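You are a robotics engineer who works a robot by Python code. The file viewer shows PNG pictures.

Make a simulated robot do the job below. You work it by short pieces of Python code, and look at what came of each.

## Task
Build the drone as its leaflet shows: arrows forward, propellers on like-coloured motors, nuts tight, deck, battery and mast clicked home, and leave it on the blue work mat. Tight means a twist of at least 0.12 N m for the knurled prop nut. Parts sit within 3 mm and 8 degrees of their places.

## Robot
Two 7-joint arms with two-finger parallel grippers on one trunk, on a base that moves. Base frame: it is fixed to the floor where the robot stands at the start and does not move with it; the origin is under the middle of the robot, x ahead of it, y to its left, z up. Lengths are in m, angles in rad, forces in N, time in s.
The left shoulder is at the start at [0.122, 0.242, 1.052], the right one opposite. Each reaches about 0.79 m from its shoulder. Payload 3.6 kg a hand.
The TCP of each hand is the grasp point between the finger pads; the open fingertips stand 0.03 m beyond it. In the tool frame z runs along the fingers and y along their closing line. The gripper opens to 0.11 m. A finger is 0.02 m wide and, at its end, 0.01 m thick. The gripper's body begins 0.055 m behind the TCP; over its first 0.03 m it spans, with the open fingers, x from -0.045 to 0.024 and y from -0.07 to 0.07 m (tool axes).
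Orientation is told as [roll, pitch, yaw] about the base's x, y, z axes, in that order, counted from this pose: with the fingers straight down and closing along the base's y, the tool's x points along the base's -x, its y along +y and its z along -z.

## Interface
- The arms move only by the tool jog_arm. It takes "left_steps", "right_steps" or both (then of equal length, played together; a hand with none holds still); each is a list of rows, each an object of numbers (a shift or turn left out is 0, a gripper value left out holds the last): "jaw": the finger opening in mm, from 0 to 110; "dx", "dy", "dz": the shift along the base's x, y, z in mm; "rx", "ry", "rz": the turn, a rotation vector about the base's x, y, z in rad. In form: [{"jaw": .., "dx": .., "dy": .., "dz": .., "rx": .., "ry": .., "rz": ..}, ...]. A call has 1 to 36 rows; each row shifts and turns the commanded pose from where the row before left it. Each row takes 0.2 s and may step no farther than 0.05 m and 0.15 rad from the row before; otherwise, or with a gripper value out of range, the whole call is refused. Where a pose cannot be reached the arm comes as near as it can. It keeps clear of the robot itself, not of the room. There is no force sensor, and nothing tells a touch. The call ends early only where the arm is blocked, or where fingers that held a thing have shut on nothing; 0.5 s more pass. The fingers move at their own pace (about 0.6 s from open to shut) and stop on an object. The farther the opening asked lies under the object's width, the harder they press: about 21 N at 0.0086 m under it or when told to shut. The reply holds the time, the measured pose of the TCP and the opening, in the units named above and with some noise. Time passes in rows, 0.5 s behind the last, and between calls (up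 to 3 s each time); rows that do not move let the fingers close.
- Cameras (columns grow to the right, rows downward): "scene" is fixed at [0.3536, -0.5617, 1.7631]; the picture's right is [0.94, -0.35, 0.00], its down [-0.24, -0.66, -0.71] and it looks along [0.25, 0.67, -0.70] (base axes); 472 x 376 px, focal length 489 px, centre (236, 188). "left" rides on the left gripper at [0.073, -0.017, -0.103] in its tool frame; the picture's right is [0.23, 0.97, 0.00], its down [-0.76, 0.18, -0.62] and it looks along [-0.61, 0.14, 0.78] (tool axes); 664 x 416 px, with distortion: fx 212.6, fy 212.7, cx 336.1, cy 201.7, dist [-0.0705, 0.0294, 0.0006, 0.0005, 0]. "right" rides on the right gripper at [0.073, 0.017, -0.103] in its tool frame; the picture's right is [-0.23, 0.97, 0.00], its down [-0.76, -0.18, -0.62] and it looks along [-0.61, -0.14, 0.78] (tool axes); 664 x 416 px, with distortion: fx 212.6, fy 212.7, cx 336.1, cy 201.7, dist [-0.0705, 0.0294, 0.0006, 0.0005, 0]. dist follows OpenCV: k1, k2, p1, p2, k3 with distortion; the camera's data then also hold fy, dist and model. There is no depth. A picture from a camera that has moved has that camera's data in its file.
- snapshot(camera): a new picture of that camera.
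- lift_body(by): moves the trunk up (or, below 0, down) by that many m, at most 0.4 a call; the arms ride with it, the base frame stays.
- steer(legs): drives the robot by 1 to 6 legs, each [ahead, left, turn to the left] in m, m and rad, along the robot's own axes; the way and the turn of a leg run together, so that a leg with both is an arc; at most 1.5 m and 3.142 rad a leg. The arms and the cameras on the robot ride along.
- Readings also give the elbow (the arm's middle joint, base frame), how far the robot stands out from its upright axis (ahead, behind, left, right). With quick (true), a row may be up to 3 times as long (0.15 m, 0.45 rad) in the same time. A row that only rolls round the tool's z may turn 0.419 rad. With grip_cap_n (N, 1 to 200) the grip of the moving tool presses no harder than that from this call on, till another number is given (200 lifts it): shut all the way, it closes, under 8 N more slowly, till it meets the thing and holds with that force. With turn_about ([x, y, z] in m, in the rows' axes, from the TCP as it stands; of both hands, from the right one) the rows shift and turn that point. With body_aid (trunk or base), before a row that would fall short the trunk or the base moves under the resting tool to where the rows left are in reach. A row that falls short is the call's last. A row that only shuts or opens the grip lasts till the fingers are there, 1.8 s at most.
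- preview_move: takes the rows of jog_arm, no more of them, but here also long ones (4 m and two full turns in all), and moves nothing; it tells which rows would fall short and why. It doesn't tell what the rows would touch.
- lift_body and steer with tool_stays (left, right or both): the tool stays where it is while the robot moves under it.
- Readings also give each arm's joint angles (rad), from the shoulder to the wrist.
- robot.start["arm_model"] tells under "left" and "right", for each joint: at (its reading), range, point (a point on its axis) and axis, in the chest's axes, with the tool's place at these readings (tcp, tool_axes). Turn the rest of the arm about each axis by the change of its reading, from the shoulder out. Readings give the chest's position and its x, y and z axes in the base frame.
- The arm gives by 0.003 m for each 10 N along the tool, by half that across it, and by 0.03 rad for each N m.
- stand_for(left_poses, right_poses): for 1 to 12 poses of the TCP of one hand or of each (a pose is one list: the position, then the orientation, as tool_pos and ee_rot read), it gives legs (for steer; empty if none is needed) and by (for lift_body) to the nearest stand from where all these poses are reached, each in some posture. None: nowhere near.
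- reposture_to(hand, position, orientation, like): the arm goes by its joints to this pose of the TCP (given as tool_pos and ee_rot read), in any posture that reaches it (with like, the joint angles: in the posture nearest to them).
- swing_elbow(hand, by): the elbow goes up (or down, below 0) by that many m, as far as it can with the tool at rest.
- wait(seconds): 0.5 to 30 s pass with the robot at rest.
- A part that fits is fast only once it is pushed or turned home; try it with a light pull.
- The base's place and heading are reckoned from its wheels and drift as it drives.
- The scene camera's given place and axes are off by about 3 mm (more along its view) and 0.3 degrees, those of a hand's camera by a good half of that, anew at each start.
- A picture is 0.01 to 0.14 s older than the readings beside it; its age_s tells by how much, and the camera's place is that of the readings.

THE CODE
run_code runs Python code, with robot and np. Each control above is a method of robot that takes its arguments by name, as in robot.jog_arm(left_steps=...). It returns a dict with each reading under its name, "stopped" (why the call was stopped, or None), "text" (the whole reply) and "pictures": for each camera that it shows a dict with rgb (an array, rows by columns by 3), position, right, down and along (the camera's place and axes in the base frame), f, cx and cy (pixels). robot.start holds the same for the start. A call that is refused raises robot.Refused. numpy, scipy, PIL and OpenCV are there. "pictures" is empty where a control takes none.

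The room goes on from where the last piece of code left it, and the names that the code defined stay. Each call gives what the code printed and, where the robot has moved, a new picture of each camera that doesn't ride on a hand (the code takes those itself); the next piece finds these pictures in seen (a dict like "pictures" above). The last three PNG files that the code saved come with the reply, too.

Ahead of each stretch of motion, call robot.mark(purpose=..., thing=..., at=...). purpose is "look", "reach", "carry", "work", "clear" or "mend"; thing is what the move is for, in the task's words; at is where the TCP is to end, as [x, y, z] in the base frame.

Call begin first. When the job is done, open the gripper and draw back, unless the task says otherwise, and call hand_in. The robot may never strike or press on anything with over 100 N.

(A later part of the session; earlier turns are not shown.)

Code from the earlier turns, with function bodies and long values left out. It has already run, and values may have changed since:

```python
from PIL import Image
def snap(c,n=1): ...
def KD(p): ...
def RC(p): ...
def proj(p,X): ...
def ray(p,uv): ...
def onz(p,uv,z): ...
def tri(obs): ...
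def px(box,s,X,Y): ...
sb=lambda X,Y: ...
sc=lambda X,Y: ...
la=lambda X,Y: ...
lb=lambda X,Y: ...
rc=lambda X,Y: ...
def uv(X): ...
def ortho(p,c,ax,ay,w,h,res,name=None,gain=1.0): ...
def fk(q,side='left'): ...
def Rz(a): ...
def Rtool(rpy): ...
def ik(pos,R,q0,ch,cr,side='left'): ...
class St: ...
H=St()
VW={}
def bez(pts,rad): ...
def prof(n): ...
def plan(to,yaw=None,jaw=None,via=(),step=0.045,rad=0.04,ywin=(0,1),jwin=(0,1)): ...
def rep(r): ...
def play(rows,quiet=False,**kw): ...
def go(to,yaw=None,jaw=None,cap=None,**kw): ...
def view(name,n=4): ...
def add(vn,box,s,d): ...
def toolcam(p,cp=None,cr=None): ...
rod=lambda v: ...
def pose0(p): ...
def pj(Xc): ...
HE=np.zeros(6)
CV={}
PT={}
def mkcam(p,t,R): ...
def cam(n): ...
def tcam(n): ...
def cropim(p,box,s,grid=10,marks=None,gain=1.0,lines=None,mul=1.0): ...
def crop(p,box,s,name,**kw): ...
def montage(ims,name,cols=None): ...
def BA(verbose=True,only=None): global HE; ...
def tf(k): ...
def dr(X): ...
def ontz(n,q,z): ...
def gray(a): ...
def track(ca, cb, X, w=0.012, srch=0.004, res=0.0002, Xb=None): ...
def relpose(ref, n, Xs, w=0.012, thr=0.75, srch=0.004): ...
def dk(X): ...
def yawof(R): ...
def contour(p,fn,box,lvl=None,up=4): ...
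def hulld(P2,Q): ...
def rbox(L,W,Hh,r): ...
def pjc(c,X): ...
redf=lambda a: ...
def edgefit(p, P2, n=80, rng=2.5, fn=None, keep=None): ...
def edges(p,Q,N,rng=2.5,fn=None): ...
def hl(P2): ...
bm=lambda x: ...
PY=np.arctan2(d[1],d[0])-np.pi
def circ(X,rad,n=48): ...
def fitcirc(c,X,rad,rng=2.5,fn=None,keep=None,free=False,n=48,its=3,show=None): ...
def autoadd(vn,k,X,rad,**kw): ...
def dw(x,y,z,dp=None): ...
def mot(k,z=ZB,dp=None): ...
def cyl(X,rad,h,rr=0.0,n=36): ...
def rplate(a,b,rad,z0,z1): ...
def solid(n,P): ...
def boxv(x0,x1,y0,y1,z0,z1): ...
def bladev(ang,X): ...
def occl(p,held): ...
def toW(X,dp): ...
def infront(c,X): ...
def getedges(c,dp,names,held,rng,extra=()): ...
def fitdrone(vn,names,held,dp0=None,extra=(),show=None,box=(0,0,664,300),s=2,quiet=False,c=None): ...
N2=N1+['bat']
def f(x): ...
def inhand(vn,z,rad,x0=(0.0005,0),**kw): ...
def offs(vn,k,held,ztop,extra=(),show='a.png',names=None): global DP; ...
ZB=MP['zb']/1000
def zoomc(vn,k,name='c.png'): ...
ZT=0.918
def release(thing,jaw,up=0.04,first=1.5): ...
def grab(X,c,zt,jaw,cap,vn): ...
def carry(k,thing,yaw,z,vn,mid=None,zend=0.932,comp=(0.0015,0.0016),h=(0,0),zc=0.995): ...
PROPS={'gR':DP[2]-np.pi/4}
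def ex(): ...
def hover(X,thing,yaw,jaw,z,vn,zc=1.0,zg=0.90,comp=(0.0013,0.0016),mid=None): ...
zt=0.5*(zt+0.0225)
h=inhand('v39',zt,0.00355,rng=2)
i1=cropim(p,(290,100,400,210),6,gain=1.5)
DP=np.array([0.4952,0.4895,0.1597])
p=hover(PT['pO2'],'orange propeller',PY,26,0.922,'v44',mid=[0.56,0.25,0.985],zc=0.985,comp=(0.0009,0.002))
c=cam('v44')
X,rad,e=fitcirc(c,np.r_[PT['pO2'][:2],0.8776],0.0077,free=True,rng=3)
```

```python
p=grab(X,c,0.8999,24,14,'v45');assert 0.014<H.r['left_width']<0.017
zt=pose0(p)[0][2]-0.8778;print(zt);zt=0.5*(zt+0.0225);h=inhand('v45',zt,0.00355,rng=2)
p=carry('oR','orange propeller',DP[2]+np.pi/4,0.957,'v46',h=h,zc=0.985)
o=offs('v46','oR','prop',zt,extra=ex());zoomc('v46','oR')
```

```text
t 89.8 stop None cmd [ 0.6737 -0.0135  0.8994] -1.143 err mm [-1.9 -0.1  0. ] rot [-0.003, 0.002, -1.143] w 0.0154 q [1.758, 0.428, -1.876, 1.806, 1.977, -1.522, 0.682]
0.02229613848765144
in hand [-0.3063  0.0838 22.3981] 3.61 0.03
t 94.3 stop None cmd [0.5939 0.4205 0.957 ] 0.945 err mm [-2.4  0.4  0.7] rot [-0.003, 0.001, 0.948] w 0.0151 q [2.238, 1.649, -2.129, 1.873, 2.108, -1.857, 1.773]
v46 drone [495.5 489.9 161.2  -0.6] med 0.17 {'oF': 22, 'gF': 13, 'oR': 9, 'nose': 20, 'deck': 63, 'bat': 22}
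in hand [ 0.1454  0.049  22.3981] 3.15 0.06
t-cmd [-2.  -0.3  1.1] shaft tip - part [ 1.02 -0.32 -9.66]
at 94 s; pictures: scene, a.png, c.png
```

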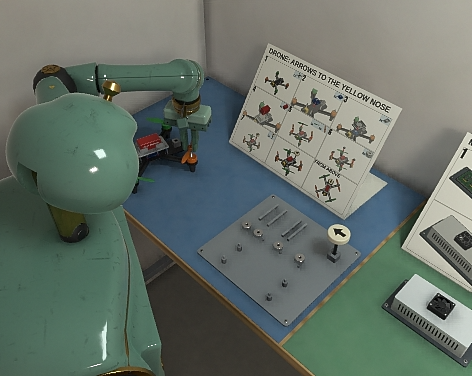

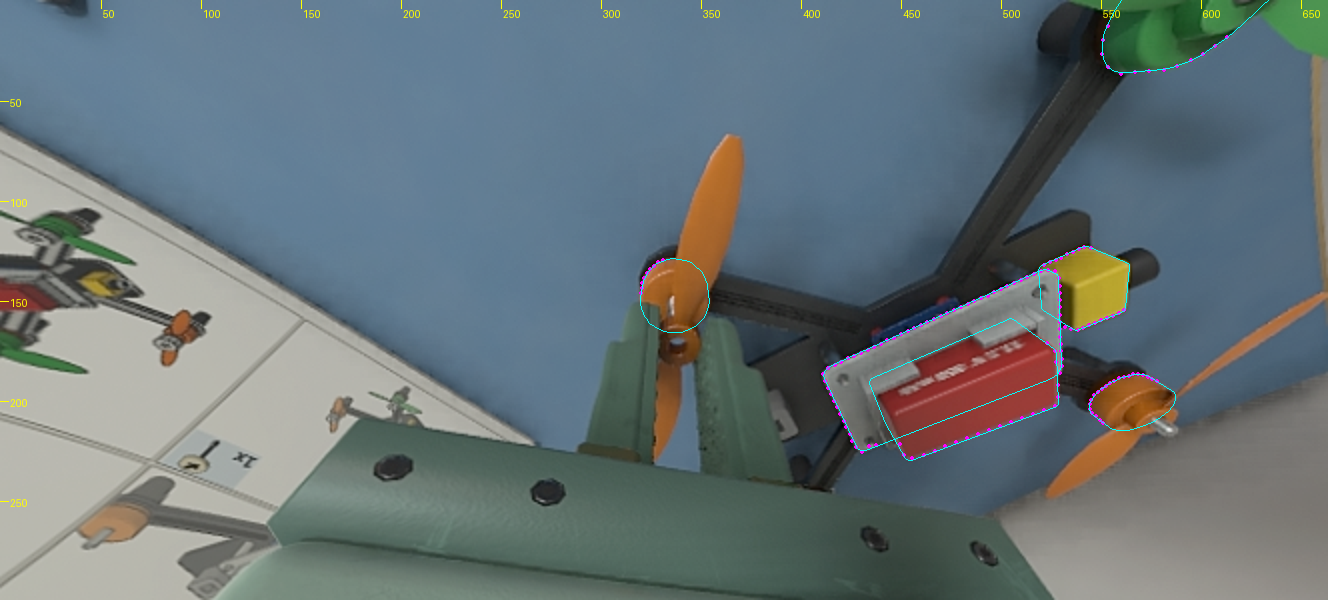

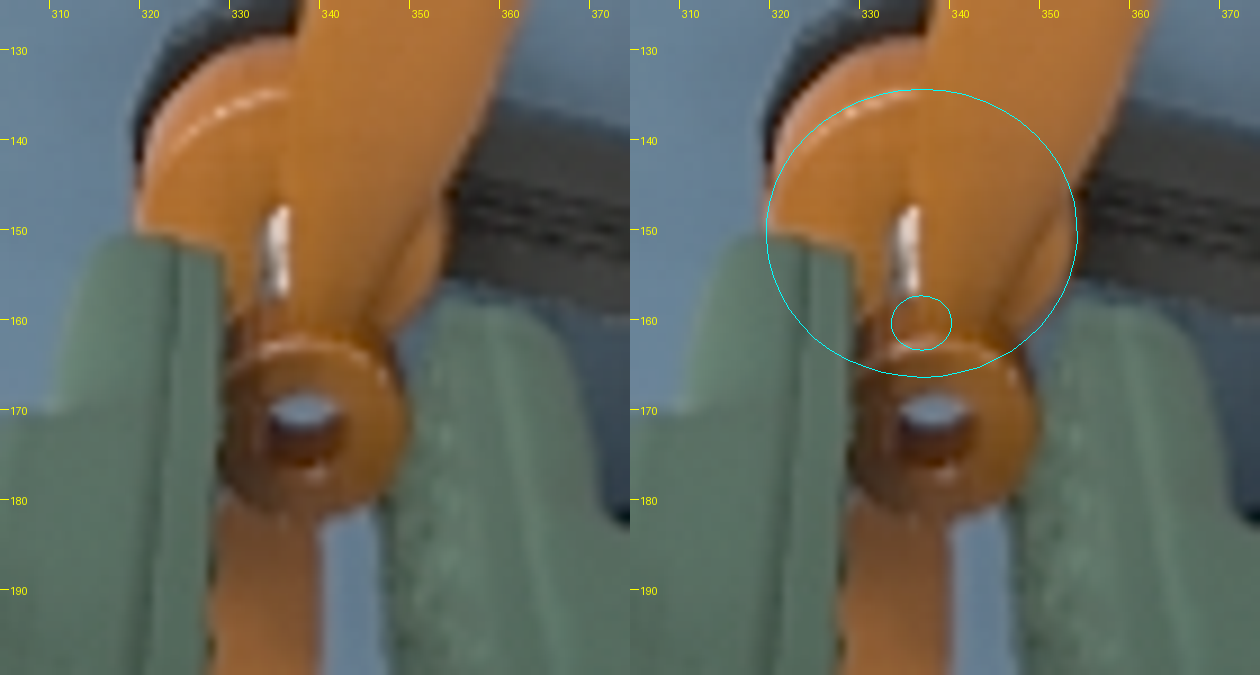

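```python
r=play([dict(dx=0.7,dy=-0.45,dz=-3),dict(dz=-4),dict(dz=-3.5),dict(dz=-3.5)])
p=view('v47');o=offs('v47','oR','prop',zt,extra=ex(),show=None);zoomc('v47','oR')
```

```text
t 95.5 stop None cmd [0.5946 0.4201 0.943 ] 0.945 err mm [-3.  -0.9  1.1] rot [-0.001, 0.001, 0.947] w 0.0151 q [2.213, 1.642, -2.15, 1.869, 2.072, -1.796, 1.747]
v47 drone [494.7 489.1 160.2  -1.8] med 0.22 {'oF': 24, 'gF': 11, 'oR': 6, 'nose': 21, 'deck': 60, 'bat': 22}
in hand [ 0.1455 -0.0059 22.3981] 3.19 0.07
t-cmd [-2.9 -1.7  1.5] shaft tip - part [0.37 0.69 2.64]
at 95 s; pictures: scene, c.png
```

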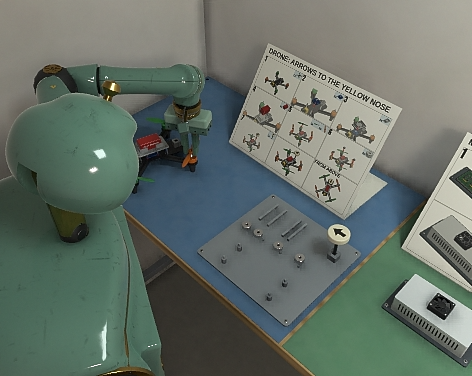

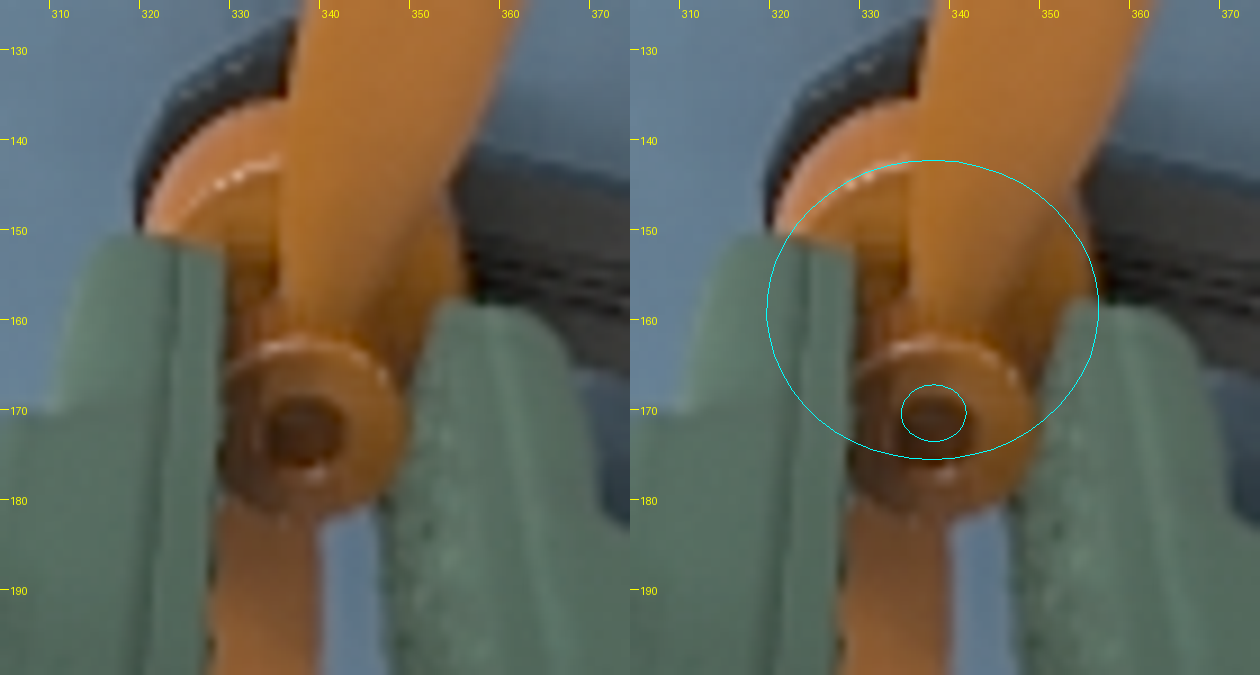

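```python
r=play([dict(dx=0.2,dy=0.3,dz=-3.5),dict(dz=-4.5),dict(dz=-3),dict(dz=-1.3)])
p=view('v48');i1=cropim(p,(290,100,400,210),6,gain=1.5)
assert pose0(p)[0][2]<0.9352
release('orange propeller',26);p=view('v49');montage([i1,cropim(p,(290,100,400,210),6,gain=1.5)],'a.png')
PROPS['oR']=DP[2]+np.pi/4;DP=np.array([0.4952,0.4895,0.1597])
p=hover(PT['n1'],'prop nut',1.30,33,0.912,'v50',zc=0.98,zg=0.888)
c=cam('v50');X,rad,e=fitcirc(c,PT['n1'],0.011,free=True,rng=3);print(X,rad,e,(X-c['t'])*1000)
crop(p,(240,70,440,230),6,'b.png',lines=[hl(pjc(c,circ(X,rad)))],gain=1.2)
print(H.r['text'])
```

```text
t 96.5 stop None cmd [0.5948 0.4204 0.9307] 0.945 err mm [-2.5 -0.4  1.2] rot [-0.001, 0.001, 0.947] w 0.0151 q [2.187, 1.632, -2.169, 1.859, 2.037, -1.733, 1.721]
t 100.3 stop None cmd [0.6559 0.1709 0.912 ] 1.3 err mm [-1.  -2.1  2. ] rot [0.0, 0.003, 1.301] w 0.0334 q [1.946, 0.967, -2.073, 2.035, 1.958, -1.454, 2.763]
[0.6538 0.17   0.8683] 0.011197747661031746 0.18310898719820862 [ -0.4175   1.8331 -46.2578]
time_s: 100.3
left_tool_pos: [0.6549, 0.1688, 0.914]
left_ee_rot: [0.0, 0.003, 1.301]
left_width: 0.0334
left_joint angles: [1.946, 0.967, -2.073, 2.035, 1.958, -1.454, 2.763]
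left_elbow: [0.4938, 0.3883, 1.2032]
right_tool_pos: [0.7581, -0.5303, 1.0849]
right_ee_rot: [0.0, 0.001, -0.001]
right_width: 0.11
right_joint angles: [2.115, 1.002, -1.841, 1.311, -2.087, 2.07, 2.733]
right_elbow: [0.4775, -0.5835, 1.2385]
left joints allow a turn about the tool's z of: [5.934, -0.349]
trunk travel left (down, up): [-0.289, 0.474]
robot x, y, heading: [0.2194, -0.092, 0.001]
stands out: [0.593, 0.311, 0.557, 0.557]
chest position: [0.2771, -0.0942, 1.1764]
chest axes: [[0.9875, -0.0015, -0.1574], [0.0016, 1.0, 0.0002], [0.1574, -0.0004, 0.9875]]
at 100 s; pictures: scene, a.png, b.png
```

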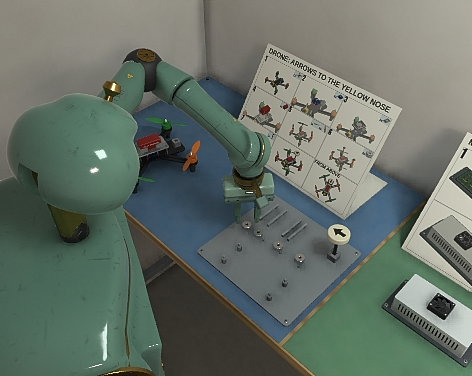

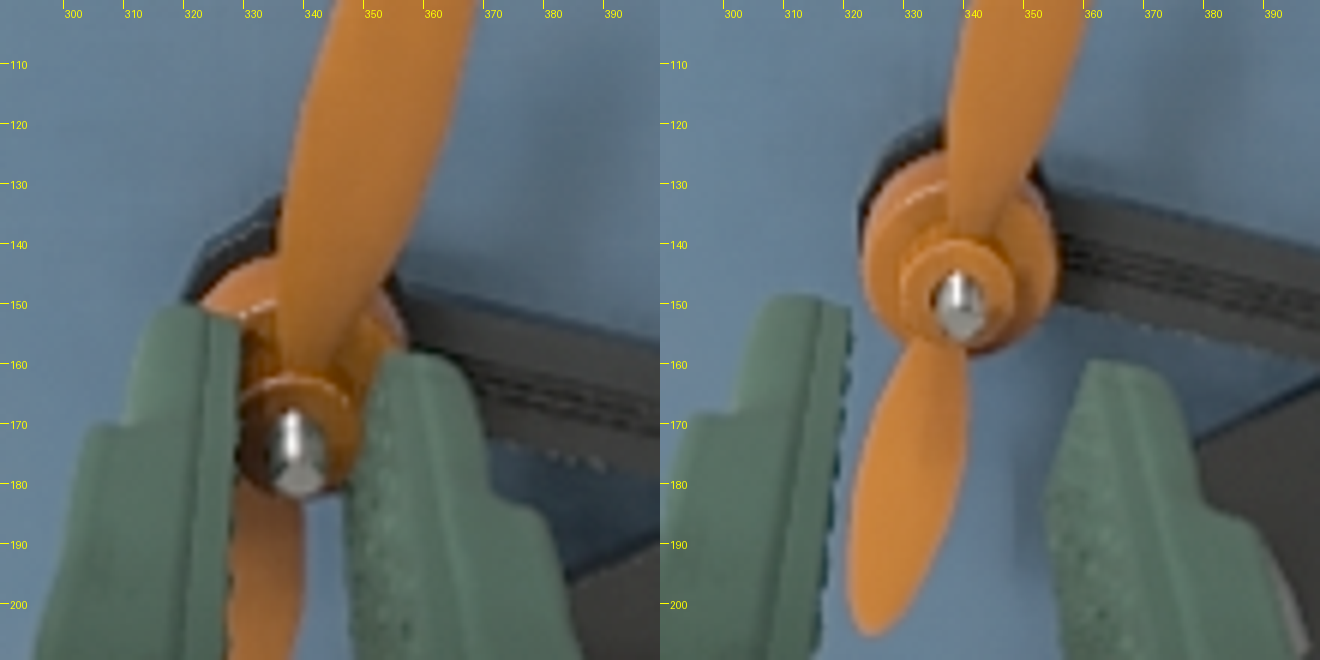

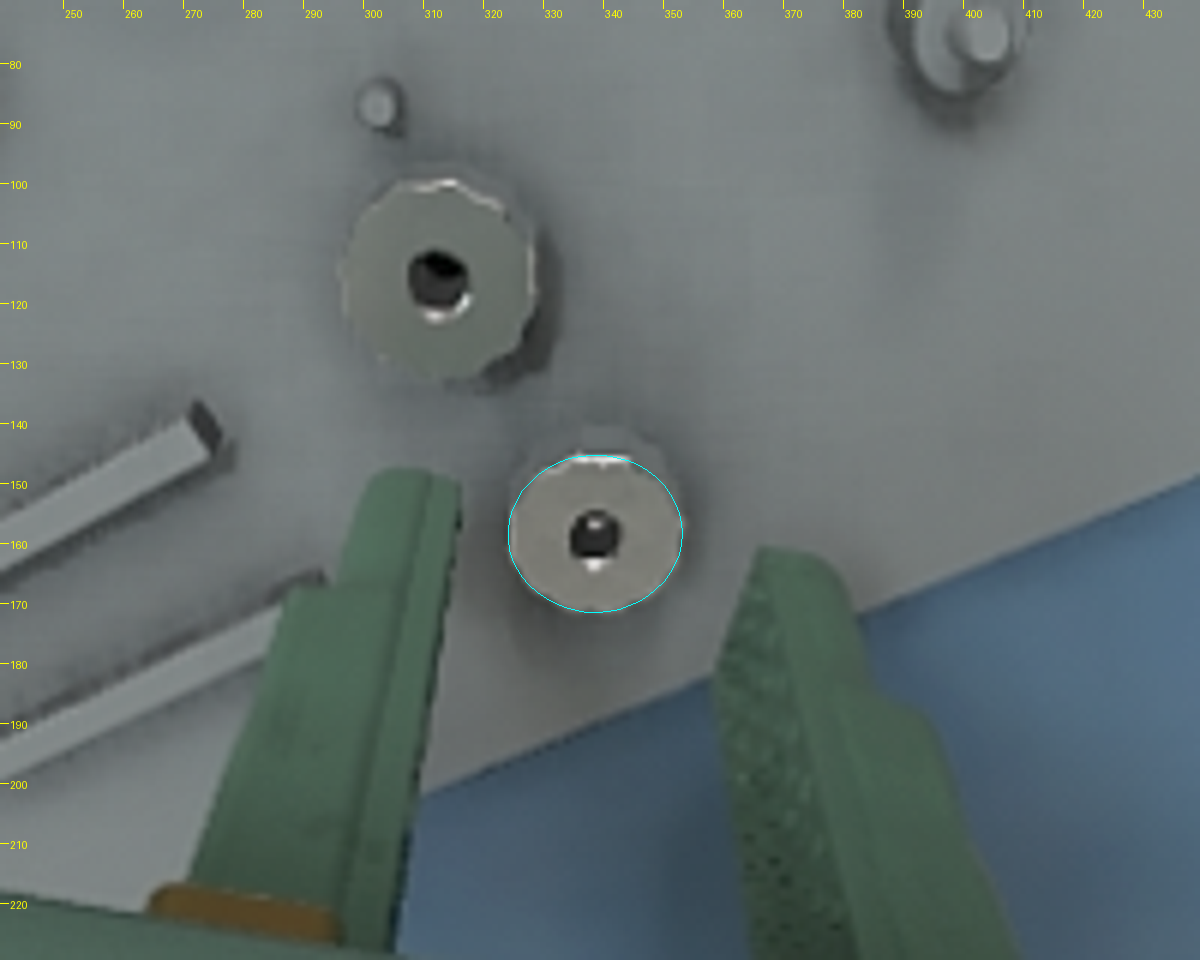

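```python
HEold=HE.copy()
for vn,ks in [('v50',['n1','n2','n3']),('v44',['n3','n4']),('v32',['n1','n2']),('v38',['n3','n4'])]:
    for k in ks:
        q=pjc(cam(vn),PT[k])[0]
        if 30<q[1]<200: autoadd(vn,k,PT[k],0.011)
autoadd('v44','pO2',PT['pO2'],0.0077);autoadd('v38','pO2',PT['pO2'],0.0077);autoadd('v32','pO1',PT['pO1'],0.0077)
BA();print(HEold*1000)
c=cam('v50');print(PT['n1'],(PT['n1']-c['t'])*1000,[PT[k][2] for k in ['n1','n2','n3','n4','scrD','pO1','pO2']])
print(pjc(tcam('v50'),[[0,0,0.02],[0,0,0.03]]));Hn=HE;HE=HEold;print(pjc(tcam('v50'),[[0,0,0.02],[0,0,0.03]]));HE=Hn
```

```text
v50 n1 [0.6538 0.17   0.8683] 11.2 0.18
v50 n2 [0.6707 0.1372 0.8684] 11.12 0.17
v44 n3 [0.701  0.0835 0.8685] 10.86 0.17
v44 n4 [0.7321 0.0335 0.8689] 10.91 0.16
v32 n1 [0.6545 0.1701 0.8683] 10.94 0.18
v32 n2 [0.6716 0.1371 0.8684] 11.06 0.17
v38 n3 [0.6996 0.0822 0.8685] 10.93 0.19
v38 n4 [0.7302 0.0327 0.8689] 10.8 0.19
v44 pO2 [ 0.6728 -0.0149  0.878 ] 7.63 0.07
v38 pO2 [ 0.6716 -0.0154  0.878 ] 7.71 0.08
v32 pO1 [0.5689 0.0922 0.8774] 7.67 0.09
HE [-0.4732 -1.4936  0.0654  2.2711 -1.5165  2.0516] g [ 2.178  -0.4526 -0.0047]
v0 d [-0.5  0.   0.2 -0.2  0.1 -0.5] t-cmd [-0.3 -0.6  0.4] rms 0.19 []
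v1 d [-0.6  0.1 -0.2 -0.2  0.4  0.5] t-cmd [-0.4 -0.8  1. ] rms 0.16 []
v2 d [-0.   0.1  0.   0.1 -0.  -0. ] t-cmd [-0.4 -1.1  0.9] rms 0.12 []
v3 d [ 0.2  0.   0.1  0.  -0.  -0. ] t-cmd [-0.2 -0.8  1.6] rms 0.06 []
v4 d [-0.3  0.7 -0.   0.1  0.1 -0.1] t-cmd [-2.6 -0.7  1.2] rms 0.15 []
L0 d [ 0.3 -0.2  0.4  0.3  0.3 -3.3] t-cmd [ 0.8 -0.5  0.2] rms 0.2 []
v5 d [-0.4 -0.   0.2 -0.1 -0.  -0.1] t-cmd [-1.  -1.4  0.9] rms 0.12 []
v8 d [ 0.3 -0.6 -0.  -0.1 -0.   0. ] t-cmd [-0.7 -1.1  1.2] rms 0.08 []
v9 d [ 0.5 -0.  -0.4  0.2 -0.4 -0.3] t-cmd [-1.3 -0.5  0.2] rms 0.14 []
v16 d [-0.1  0.  -0.   0.   0.  -0. ] t-cmd [-0.6 -2.3  0.7] rms 0.14 []
v17 d [-0.4 -0.2 -0.1  0.2 -0.  -0.2] t-cmd [-0.5 -1.3  1.7] rms 0.1 []
v18 d [-0.2  0.1  0.4  0.1  0.1 -0. ] t-cmd [-0.5 -1.6  1.6] rms 0.08 []
v19 d [ 0.6  0.4  0.1  0.1 -0.2  0.7] t-cmd [-1.3 -0.7 -0.3] rms 0.16 []
v25 d [ 0.2 -0.3 -0.1 -0.2  0.2  0. ] t-cmd [-1.6 -1.2 -1.5] rms 0.12 []
v32 d [ 0.1 -0.6 -0.3 -0.2  0.1 -0.1] t-cmd [-1.6 -2.3  0.2] rms 0.13 []
v38 d [ 0.3  0.6  0.6  0.2 -0.2  0.1] t-cmd [-1.6 -2.3  1. ] rms 0.09 []
v44 d [-0.2 -0.2 -0.4 -0.1  0.1  0.1] t-cmd [-0.9 -1.6  0.1] rms 0.13 []
v50 d [ 0.5 -0.3 -0.  -0.  -0.1  0. ] t-cmd [-1.2 -3.   2.6] rms 0.08 []
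[-0.9003 -1.3188  0.4728  1.2742 -1.2614  2.8244]
[0.6543 0.1695 0.8687] [ -0.383    1.5936 -45.867 ] [np.float64(0.8687040816634979), np.float64(0.8687430404295245), np.float64(0.8687850329528799), np.float64(0.8691273861743523), np.float64(0.8557786816480408), np.float64(0.8774328569567892), np.float64(0.877902725408853)]
[[338.4511 174.6254]
 [338.3182 167.2371]]
[[338.428  174.576 ]
 [338.3053 167.174 ]]
at 100 s; pictures: none, as the robot has not moved
```

```python
p=grab(PT['n1'],c,0.8892,30,14,'v51')
c=relpose('v50','v51',[PT['n2'],onz(cam('v50'),(302.5,87),0.861),onz(cam('v50'),(272,141),0.861),onz(cam('v50'),(404,75.5),0.8765)],w=0.016);CV['v51']=c
zt=c['t'][2]-0.8687;print(zt);h=inhand('v51',zt,0.0036,rng=2);inhand('v51',zt,0.011,rng=2)
crop(p,(290,120,390,210),9,'b.png',lines=[hl(pjc(tcam('v51'),circ([0,0,zt],r_))) for r_ in (0.0036,0.0115)],gain=1.3)
```

```text
t 102.3 stop None cmd [0.6556 0.1721 0.8866] 1.3 err mm [-1.1 -1.4  1.9] rot [0.002, 0.005, 1.303] w 0.0223 q [1.88, 0.962, -2.08, 2.012, 1.883, -1.4, 2.747]
v51 vis t [0.6539 0.1705 0.8892] t-cmd [-1.7 -1.6  2.6] vis-read [-0.6  0.7  0.6 -0.1  0.1 -3.2] score [0.94, 0.97, 0.96, 0.95] rms 0.12
0.020485976924490168
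in hand [ 0.2012 -0.128  20.486 ] 3.61 0.1
in hand [-0.0266  0.0023 20.486 ] 11.03 0.22
at 102 s; pictures: scene, b.png
```

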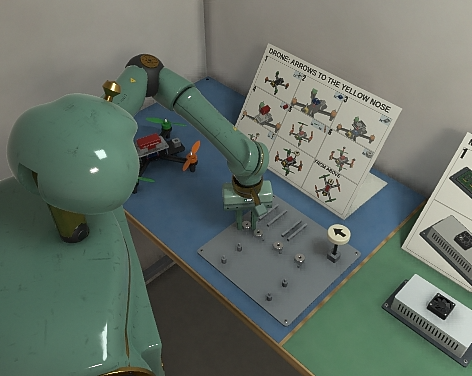

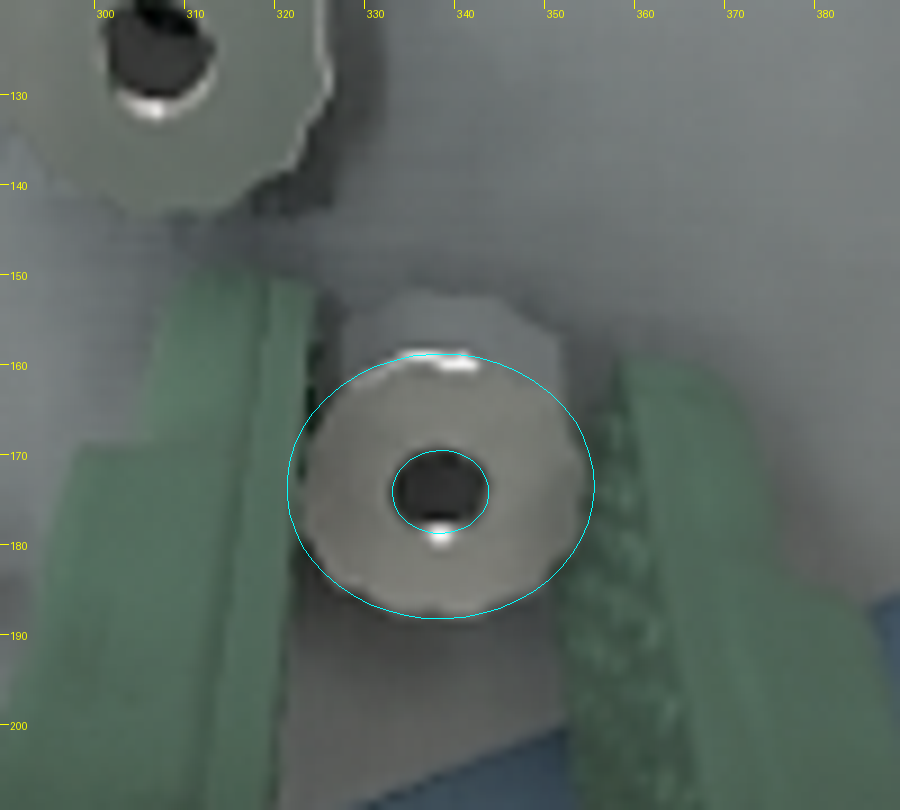

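```python
def offs(vn,k,held,h,zb,extra=(),show='a.png',names=None):
    global DP
    dp,E,c=fitdrone(vn,names or N2,held,extra=extra,show=show);DP=dp[:3]
    T=mot(k,ZT+dp[3]);hb=c['t']+c['R']@np.array([h[0],h[1],zb]);VW[vn]['dp']=dp
    print('t-cmd',((c['t']-H.p)*1000).round(1),'shaft tip - part',((T-hb)*1000).round(2),'rel z',round(c['t'][2]-dp[3],4));return T-hb
def zoomc(vn,k,name='c.png'):
    c=mkcam(VW[vn],*pose0(VW[vn]));box=(305,115,375,200);dz=VW[vn]['dp'][3]
    montage([cropim(c,box,9,gain=1.5),cropim(c,box,9,gain=1.5,lines=[hl(pjc(c,cyl(mot(k,ZB+dz),.0139,.012,.001))),hl(pjc(c,circ(mot(k,ZB+dz+.008),.0079))),hl(pjc(c,circ(mot(k,ZT+dz),.0025)))])],name)
h=np.array([0.0001,0.0])
p=carry('oR','prop nut',2.08,0.963,'v52',h=h,zc=0.985,zend=0.944,comp=(0.002,0.0014))
o=offs('v52','oR','nut',h,0.0335,extra=ex());zoomc('v52','oR');inhand('v52',zt,0.0036,rng=2)
print(H.r['left joints allow a turn about the tool\'s z of'] if 'left joints allow a turn about the tool\'s z of' in H.r else H.r['text'])
```

```text
Traceback (most recent call last):
  File "code70", line 11, in <module>
    p=carry('oR','prop nut',2.08,0.963,'v52',h=h,zc=0.985,zend=0.944,comp=(0.002,0.0014))
  File "code59", line 8, in carry
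    t=robot.preview_move(left_steps=rows)['text'];assert 'every row is in reach' in t,t
                                                         ^^^^^^^^^^^^^^^^^^^^^^^^^^^^
AssertionError: left hand would fall short: row 8 (row 8: joint 3, 7 at its end (1 is at the shoulder); short by 0.036 m and 0.105 rad; another posture of the arm reaches the last pose; with body_aid the robot looks for a place from which the rows are in reach)
at 102 s; pictures: scene
```

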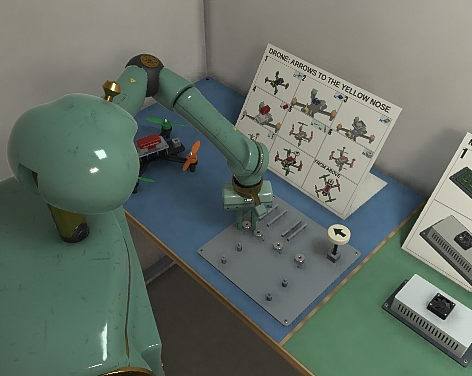

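```python
def carry(k,thing,yaw,z,vn,mid=None,zend=0.932,comp=(0.0015,0.0016),h=(0,0),zc=0.995,ywin=(0.12,0.85),dry=False):
    X=mot(k) if isinstance(k,str) else k
    tg=np.array([X[0]+comp[0],X[1]+comp[1],z])-Rtool([0,0,yaw])@np.array([h[0],h[1],0])
    rows=plan(tg,yaw=yaw,via=[[H.p[0],H.p[1],zc-0.01]]+([mid] if mid is not None else [])+[[tg[0],tg[1],zc+0.015]],ywin=ywin,rad=0.05)
    t=robot.preview_move(left_steps=rows)['text']
    if dry: print(yaw,len(rows),t);return
    assert 'every row is in reach' in t,t
    robot.mark(purpose='carry',thing=thing,at=[X[0],X[1],zend]);play(rows);return view(vn)
p=carry('oR','prop nut',1.95,0.963,'v52',h=h,zc=0.975,zend=0.944,comp=(0.002,0.0014),ywin=(0.3,1.0))
o=offs('v52','oR','nut',h,0.0335,extra=ex());zoomc('v52','oR');inhand('v52',zt,0.0036,rng=2)
print([l for l in H.r['text'].split('\n') if 'allow' in l])
```

```text
t 104.8 stop None cmd [0.5944 0.4207 0.963 ] 1.95 err mm [-1.9 -0.8  3.4] rot [0.0, -0.006, 1.948] w 0.0223 q [2.154, 1.641, -2.028, 1.876, 2.131, -1.885, 2.798]
v52 drone [494.9 490.  155.2   1.3] med 0.12 {'gF': 21, 'oR': 16, 'nose': 3, 'deck': 8}
t-cmd [-2.8 -1.6  3. ] shaft tip - part [  0.25   0.07 -13.27] rel z 0.9648
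in hand [ 0.1303 -0.1236 20.486 ] 3.6 0.09
["left joints allow a turn about the tool's z of: [5.76, -0.175]"]
at 105 s; pictures: scene, a.png, c.png
```

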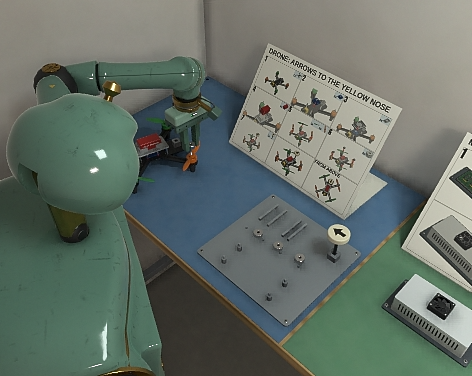

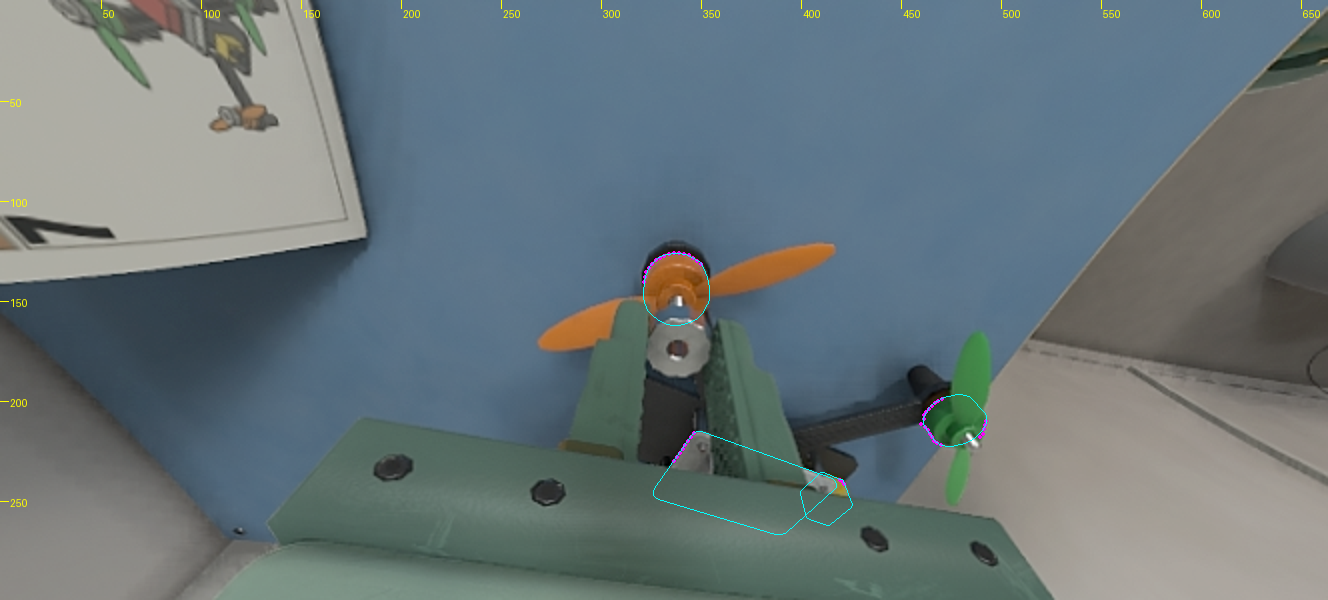

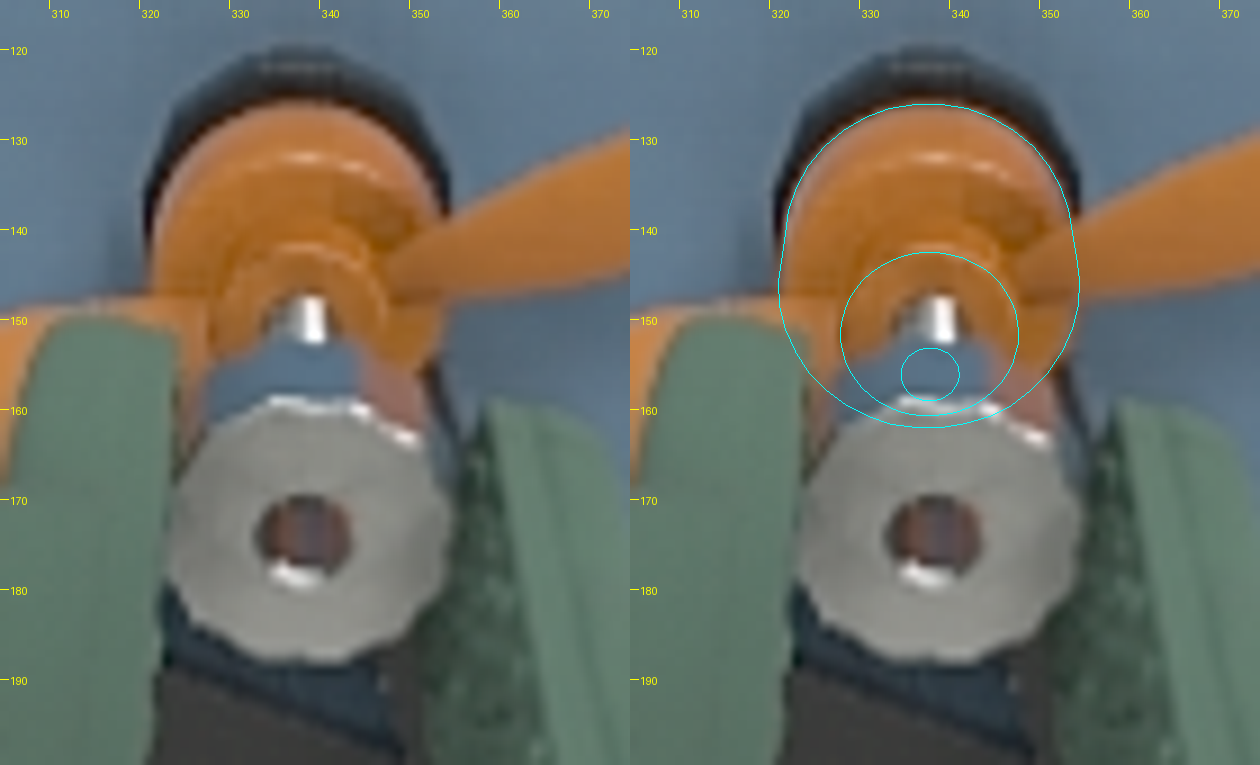

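```python
r=play([dict(dx=0.1,dy=0.2,dz=-3),dict(dz=-5),dict(dz=-3)])
p=view('v53');o=offs('v53','oR','nut',h,0.0335,extra=ex(),show=None);zoomc('v53','oR')
```

```text
t 105.6 stop None cmd [0.5945 0.4209 0.952 ] 1.95 err mm [-1.2 -1.4  2.6] rot [0.002, -0.006, 1.95] w 0.0223 q [2.133, 1.639, -2.046, 1.874, 2.096, -1.831, 2.772]
v53 drone [495.9 489.9 158.8   0.6] med 0.11 {'gF': 16, 'oR': 16, 'deck': 4}
t-cmd [-1.9 -1.9  1.9] shaft tip - part [ 0.51  0.39 -1.8 ] rel z 0.9533
at 106 s; pictures: scene, c.png
```

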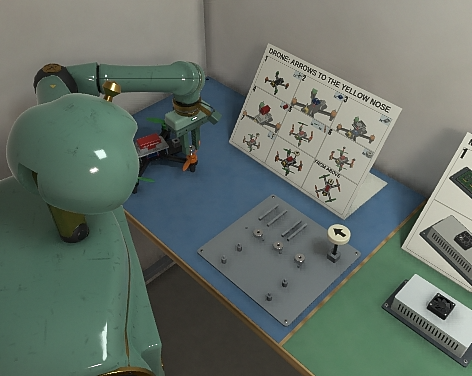

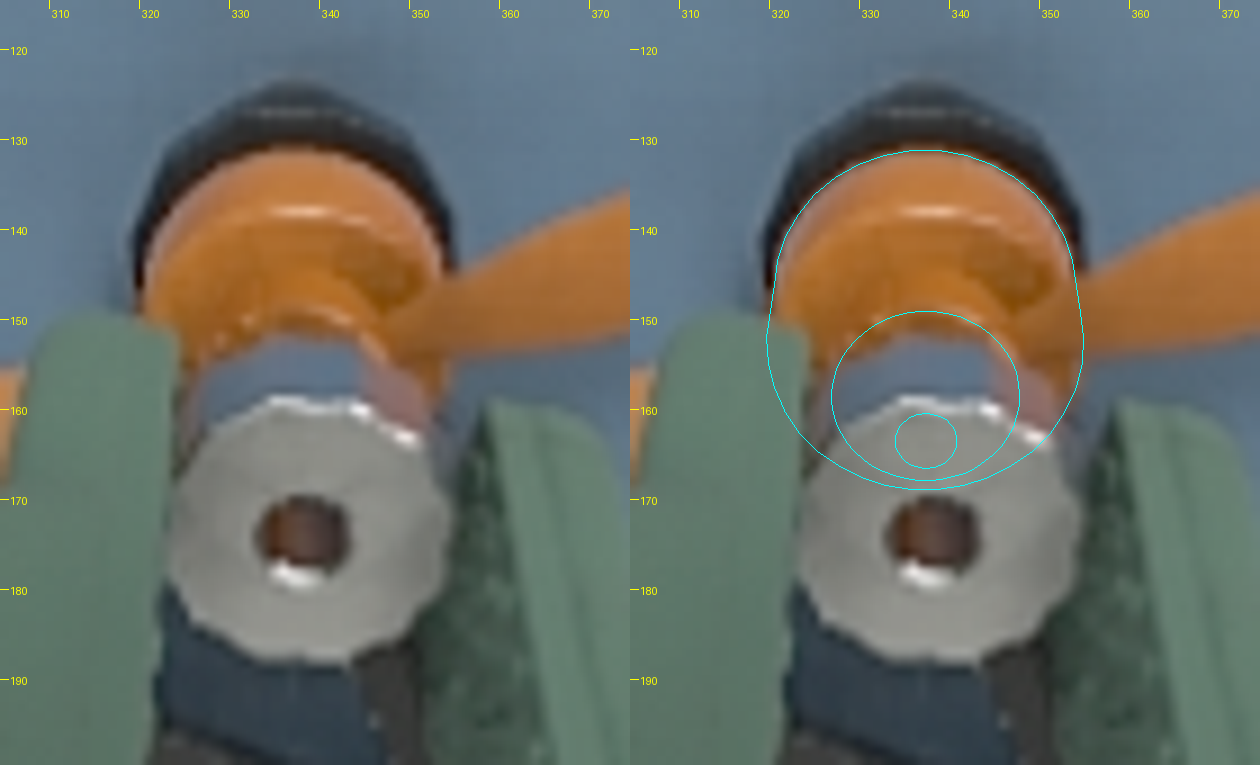

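```python
r=play([dict(dx=0.5,dy=0.35,dz=-1),dict(dz=-2.5),dict(dz=-2.5)])
p=view('v54');o=offs('v54','oR','nut',h,0.0335,extra=ex(),show=None);zoomc('v54','oR');inhand('v54',zt,0.0036,rng=2)
```

```text
t 106.6 stop None cmd [0.595  0.4213 0.946 ] 1.95 err mm [-1.4 -1.1  2.2] rot [0.001, -0.008, 1.951] w 0.0223 q [2.121, 1.634, -2.054, 1.869, 2.08, -1.805, 2.759]
v54 drone [495.6 490.1 159.3   0.7] med 0.09 {'gF': 17, 'oR': 14, 'deck': 3}
t-cmd [-2.5 -1.4  2.3] shaft tip - part [ 0.35 -0.32  3.89] rel z 0.9476
in hand [-0.1679  0.1169 20.486 ] 3.42 0.14
at 107 s; pictures: scene, c.png
```

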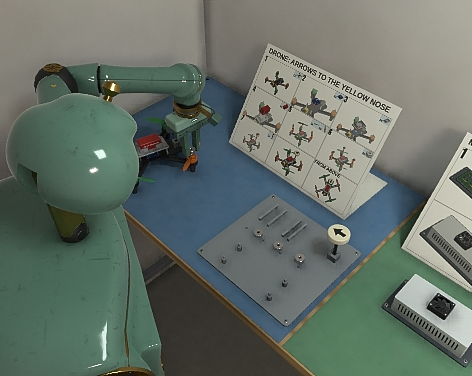

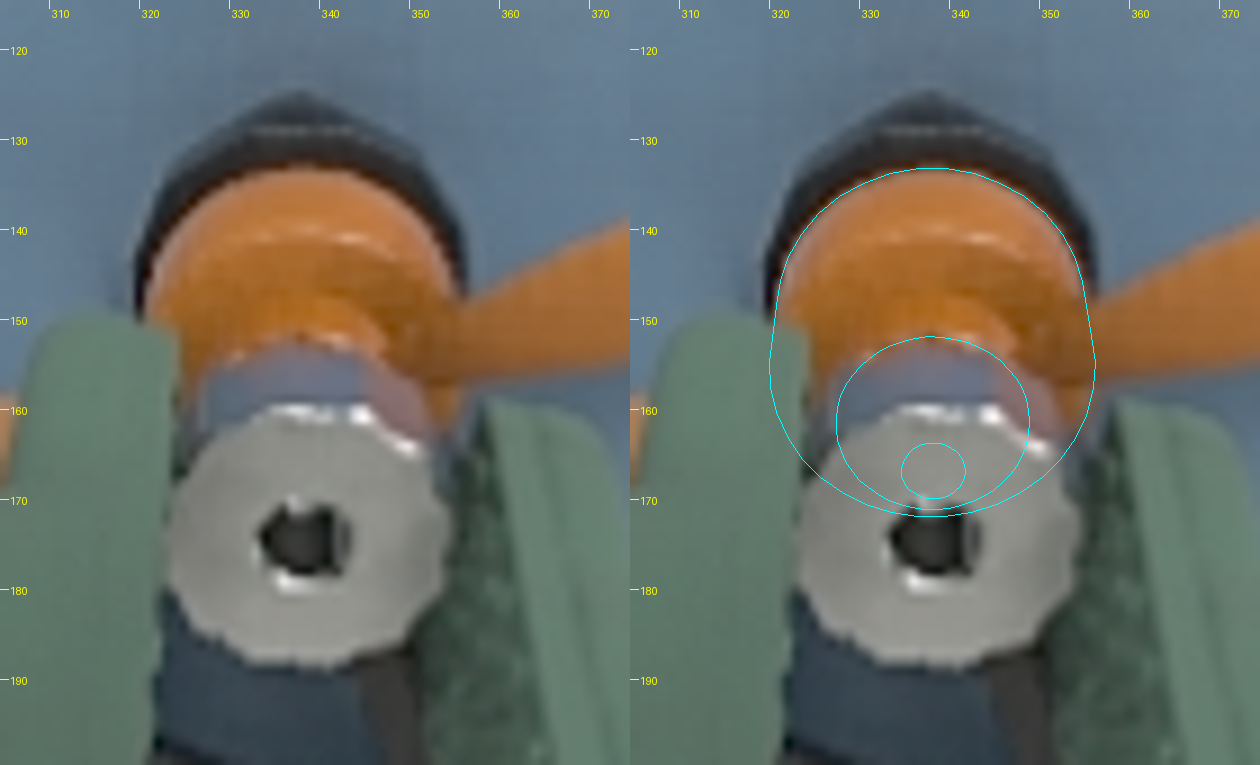

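```python
def nutphase(vn,zt,h0=(0,0)):
    tc=tcam(vn);X=np.array([h0[0],h0[1],zt]);n=144
    for it in range(2):
        Q=pjc(tc,circ(X,0.0111,n));Tn=np.roll(Q,-1,0)-np.roll(Q,1,0);Tn/=np.linalg.norm(Tn,axis=1)[:,None];N=np.c_[Tn[:,1],-Tn[:,0]]
        E,g=edges(tc,Q,N,1.6);W=np.array([onz(tc,e,zt) for e in E])[:,:2]*1000;a=np.arange(n)*2*np.pi/n
        rr=np.linalg.norm(W-X[:2]*1000,axis=1);m=(np.cos(a)<-0.12)
        A=np.c_[np.ones(n),np.cos(a),np.sin(a),np.cos(12*a),np.sin(12*a)]
        co=np.linalg.lstsq(np.vstack([A[m],[[8,0,0,0,0]]]),np.r_[rr[m],8*11.2],rcond=None)[0];X[:2]+=co[1:3]/1000
    return round(float(np.degrees(np.arctan2(co[4],co[3]))/12),1),round(float(np.hypot(co[3],co[4])),2),(X[:2]*1000).round(2)
def wrap(a): return (a+np.pi)%(2*np.pi)-np.pi
NV=[]
def status(k,full=True):
    global DP
    vn='w%d'%len(NV);NV.append(vn);p=view(vn);t,R=pose0(p)
    try: dp,E,c=fitdrone(vn,N2,'nut',extra=ex(),quiet=True);p['dp']=dp;ne=sum(len(e) for e in E.values())
    except Exception as e: dp=np.r_[DP,0];ne=0;p['dp']=dp
    T=mot(k,ZT+dp[3],dp)-(t+R@[0,0,0.03])
    print(vn,'yaw',round(H.yaw,3),'lag mrad',round(wrap(yawof(R)-H.yaw)*1000,1),'t-cmd',((t-H.p)*1000).round(1),'z',round(t[2],4),'relz',round(t[2]-dp[3],4),'axis off',(T[:2]*1000).round(1),'drone',(dp*1000).round(1),ne,'w',p['w'],'nut',nutphase(vn,zt))
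    return vn
def roll(a,dz=0,step=0.4,**kw):
    n=int(np.ceil(abs(a)/step-1e-9));rows=[]
    if dz: a0=np.sign(a)*min(0.14,abs(a));rows.append(dict(dz=dz,rz=float(a0)));a-=a0;n=int(np.ceil(abs(a)/step-1e-9))
    rows+=[dict(rz=float(a/n))]*n if n else []
    return play(rows,quiet=True,**kw)
def strip(vs,name='a.png'): montage([cropim(VW[v],(305,120,375,200),6,gain=1.4) for v in vs],name,cols=min(3,len(vs)))
DP=np.array([0.4953,0.4897,0.1595])
for v in ['v51','v52','v53','v54']: print(v,nutphase(v,zt))
X=mot('oR');robot.mark(purpose='work',thing='prop nut',at=[X[0],X[1],0.944])
roll(-0.9,dz=-1.5,grip_cap_n=6);status('oR');strip(['v54',NV[-1]])
```

```text
v51 (6.5, 0.21, array([0.07, 0.13]))
v52 (5.4, 0.2, array([0.04, 0.3 ]))
v53 (5.4, 0.22, array([0.04, 0.31]))
v54 (6.8, 0.19, array([-0.37,  0.29]))
w0 yaw 1.05 lag mrad -2.1 t-cmd [-2.8 -2.   2.9] z 0.9474 relz 0.9468 axis off [-0.  -0.3] drone [495.1 489.5 157.4   0.7] 144 w 0.0224 nut (3.9, 0.27, array([-1.07,  0.33]))
at 108 s; pictures: scene, a.png
```

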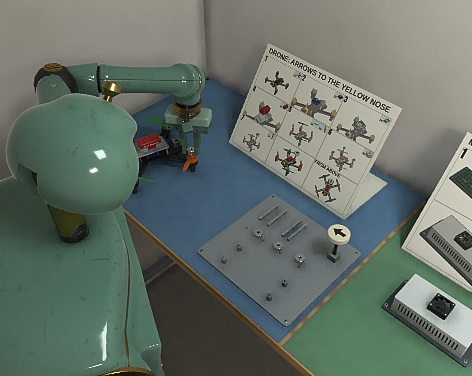

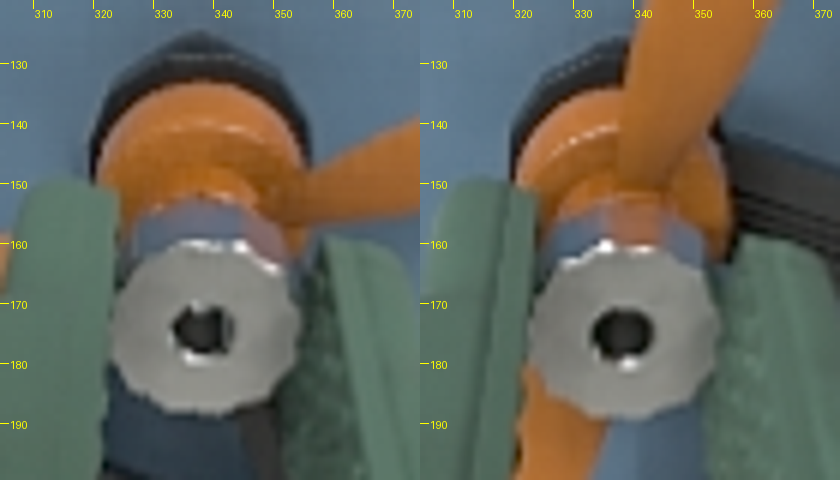

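```python
def nuttop(vn,k):
    p=VW[vn];t,R=pose0(p);dp=p['dp'];c=mkcam(p,t,R);ph,am,xy=nutphase(vn,zt,(-0.0005,0))
    q=pjc(tcam(vn),[xy[0]/1000,xy[1]/1000,zt])[0];d=ray(c,q);A=mot(k,0,dp)[:2]-c['position'][:2];s=A@d[:2]/(d[:2]@d[:2])
    return round(c['position'][2]+s*d[2]-dp[3],4)
print(nuttop('v54','oR'),nuttop('w0','oR'))
roll(-1.6);v=status('oR');print(nuttop(v,'oR'));strip(NV[-2:])
```

```text
0.9285 0.9285
w1 yaw -0.55 lag mrad 3.0 t-cmd [-2.  -2.1  2.6] z 0.9471 relz 0.9466 axis off [-0.4  0.1] drone [495.5 489.9 156.5   0.5] 52 w 0.0224 nut (4.3, 0.26, array([-1.01,  0.42]))
0.9286
at 109 s; pictures: scene, a.png
```

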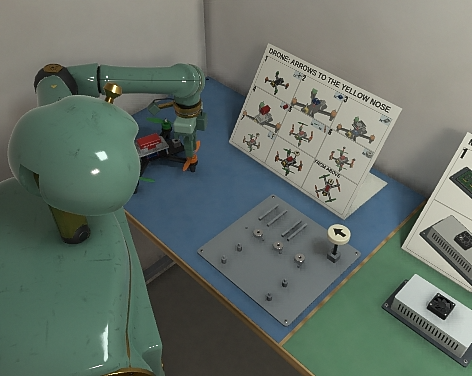

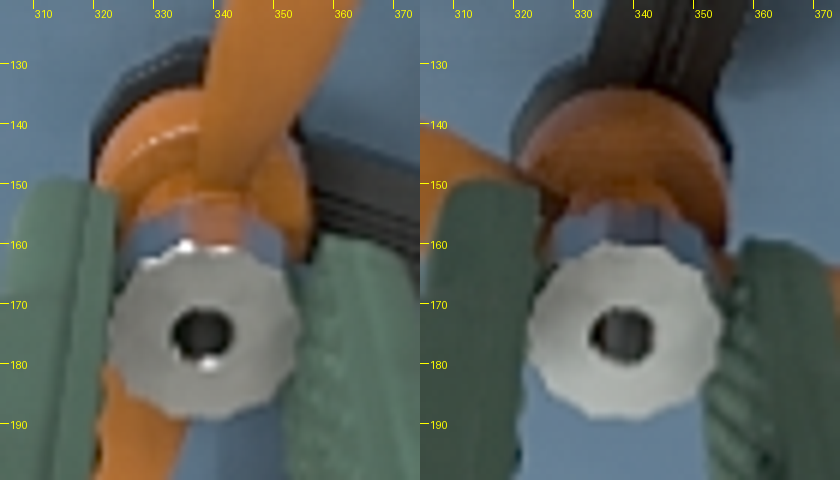

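```python
roll(-1.55,dz=-0.5);v=status('oR');print(nuttop(v,'oR'))
assert abs(VW[v]['dp'][2]-0.1595)<0.02
roll(-1.55);v=status('oR');print(nuttop(v,'oR'));strip(NV[-3:]);print(H.r['left_joint angles'],[l for l in H.r['text'].split('\n') if 'allow' in l])
```

```text
w2 yaw -2.1 lag mrad 2.4 t-cmd [-2.1 -3.1  3.4] z 0.9474 relz 0.9471 axis off [-0.1  0.4] drone [495.7 489.  158.3   0.3] 143 w 0.0224 nut (4.7, 0.23, array([-1.09,  0.34]))
0.929
w3 yaw -3.65 lag mrad 2.8 t-cmd [-1.9 -2.3  2.6] z 0.9466 relz 0.9456 axis off [0.5 0.1] drone [496.1 489.  162.3   1. ] 42 w 0.0224 nut (4.8, 0.32, array([-1.37,  0.21]))
0.9281
[1.834, 1.63, -1.778, 1.866, 2.091, -1.78, -2.854] ["left joints allow a turn about the tool's z of: [0.175, -5.76]"]
at 111 s; pictures: scene, a.png
```

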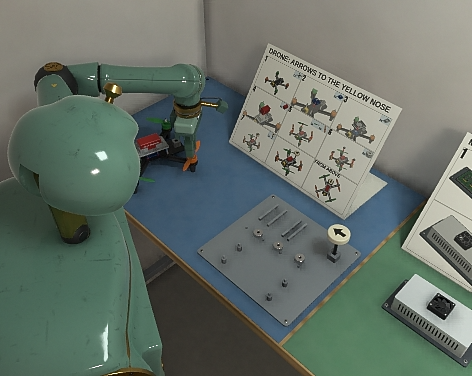

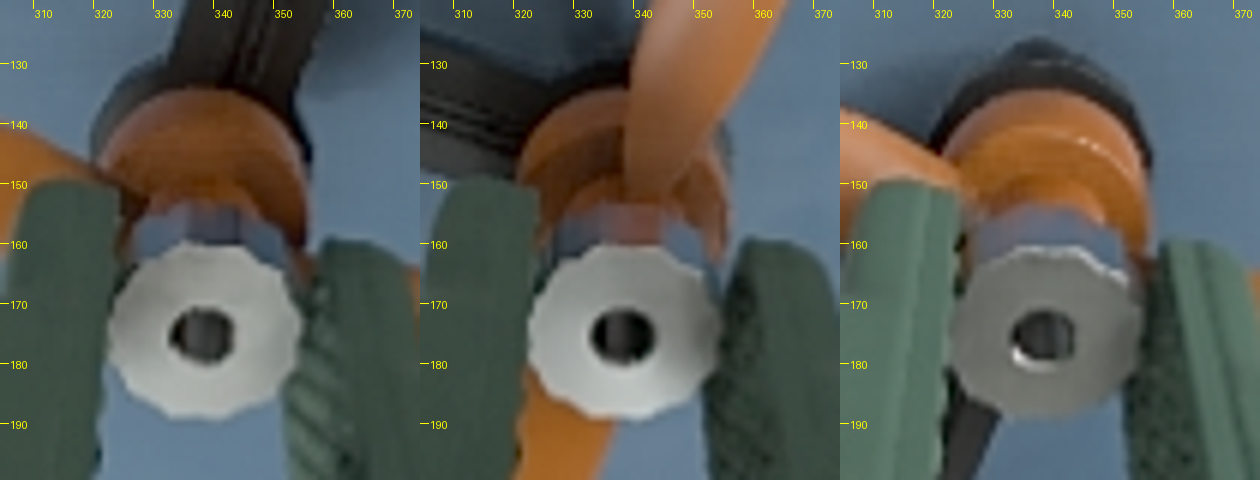

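```python
ims=[]
for v in ['v53','v54','w0','w1','w2','w3']:
    a=ortho(tcam(v),[-0.0005,0,zt],[0,1,0],[-1,0,0],0.036,0.036,0.00008,gain=1.3);ims.append(Image.fromarray(a))
montage(ims,'a.png',3)
S=snap('scene',8);crop(S,(170,130,215,180),16,'b.png',gain=1.4)
```

```text
at 111 s; pictures: a.png, b.png
```

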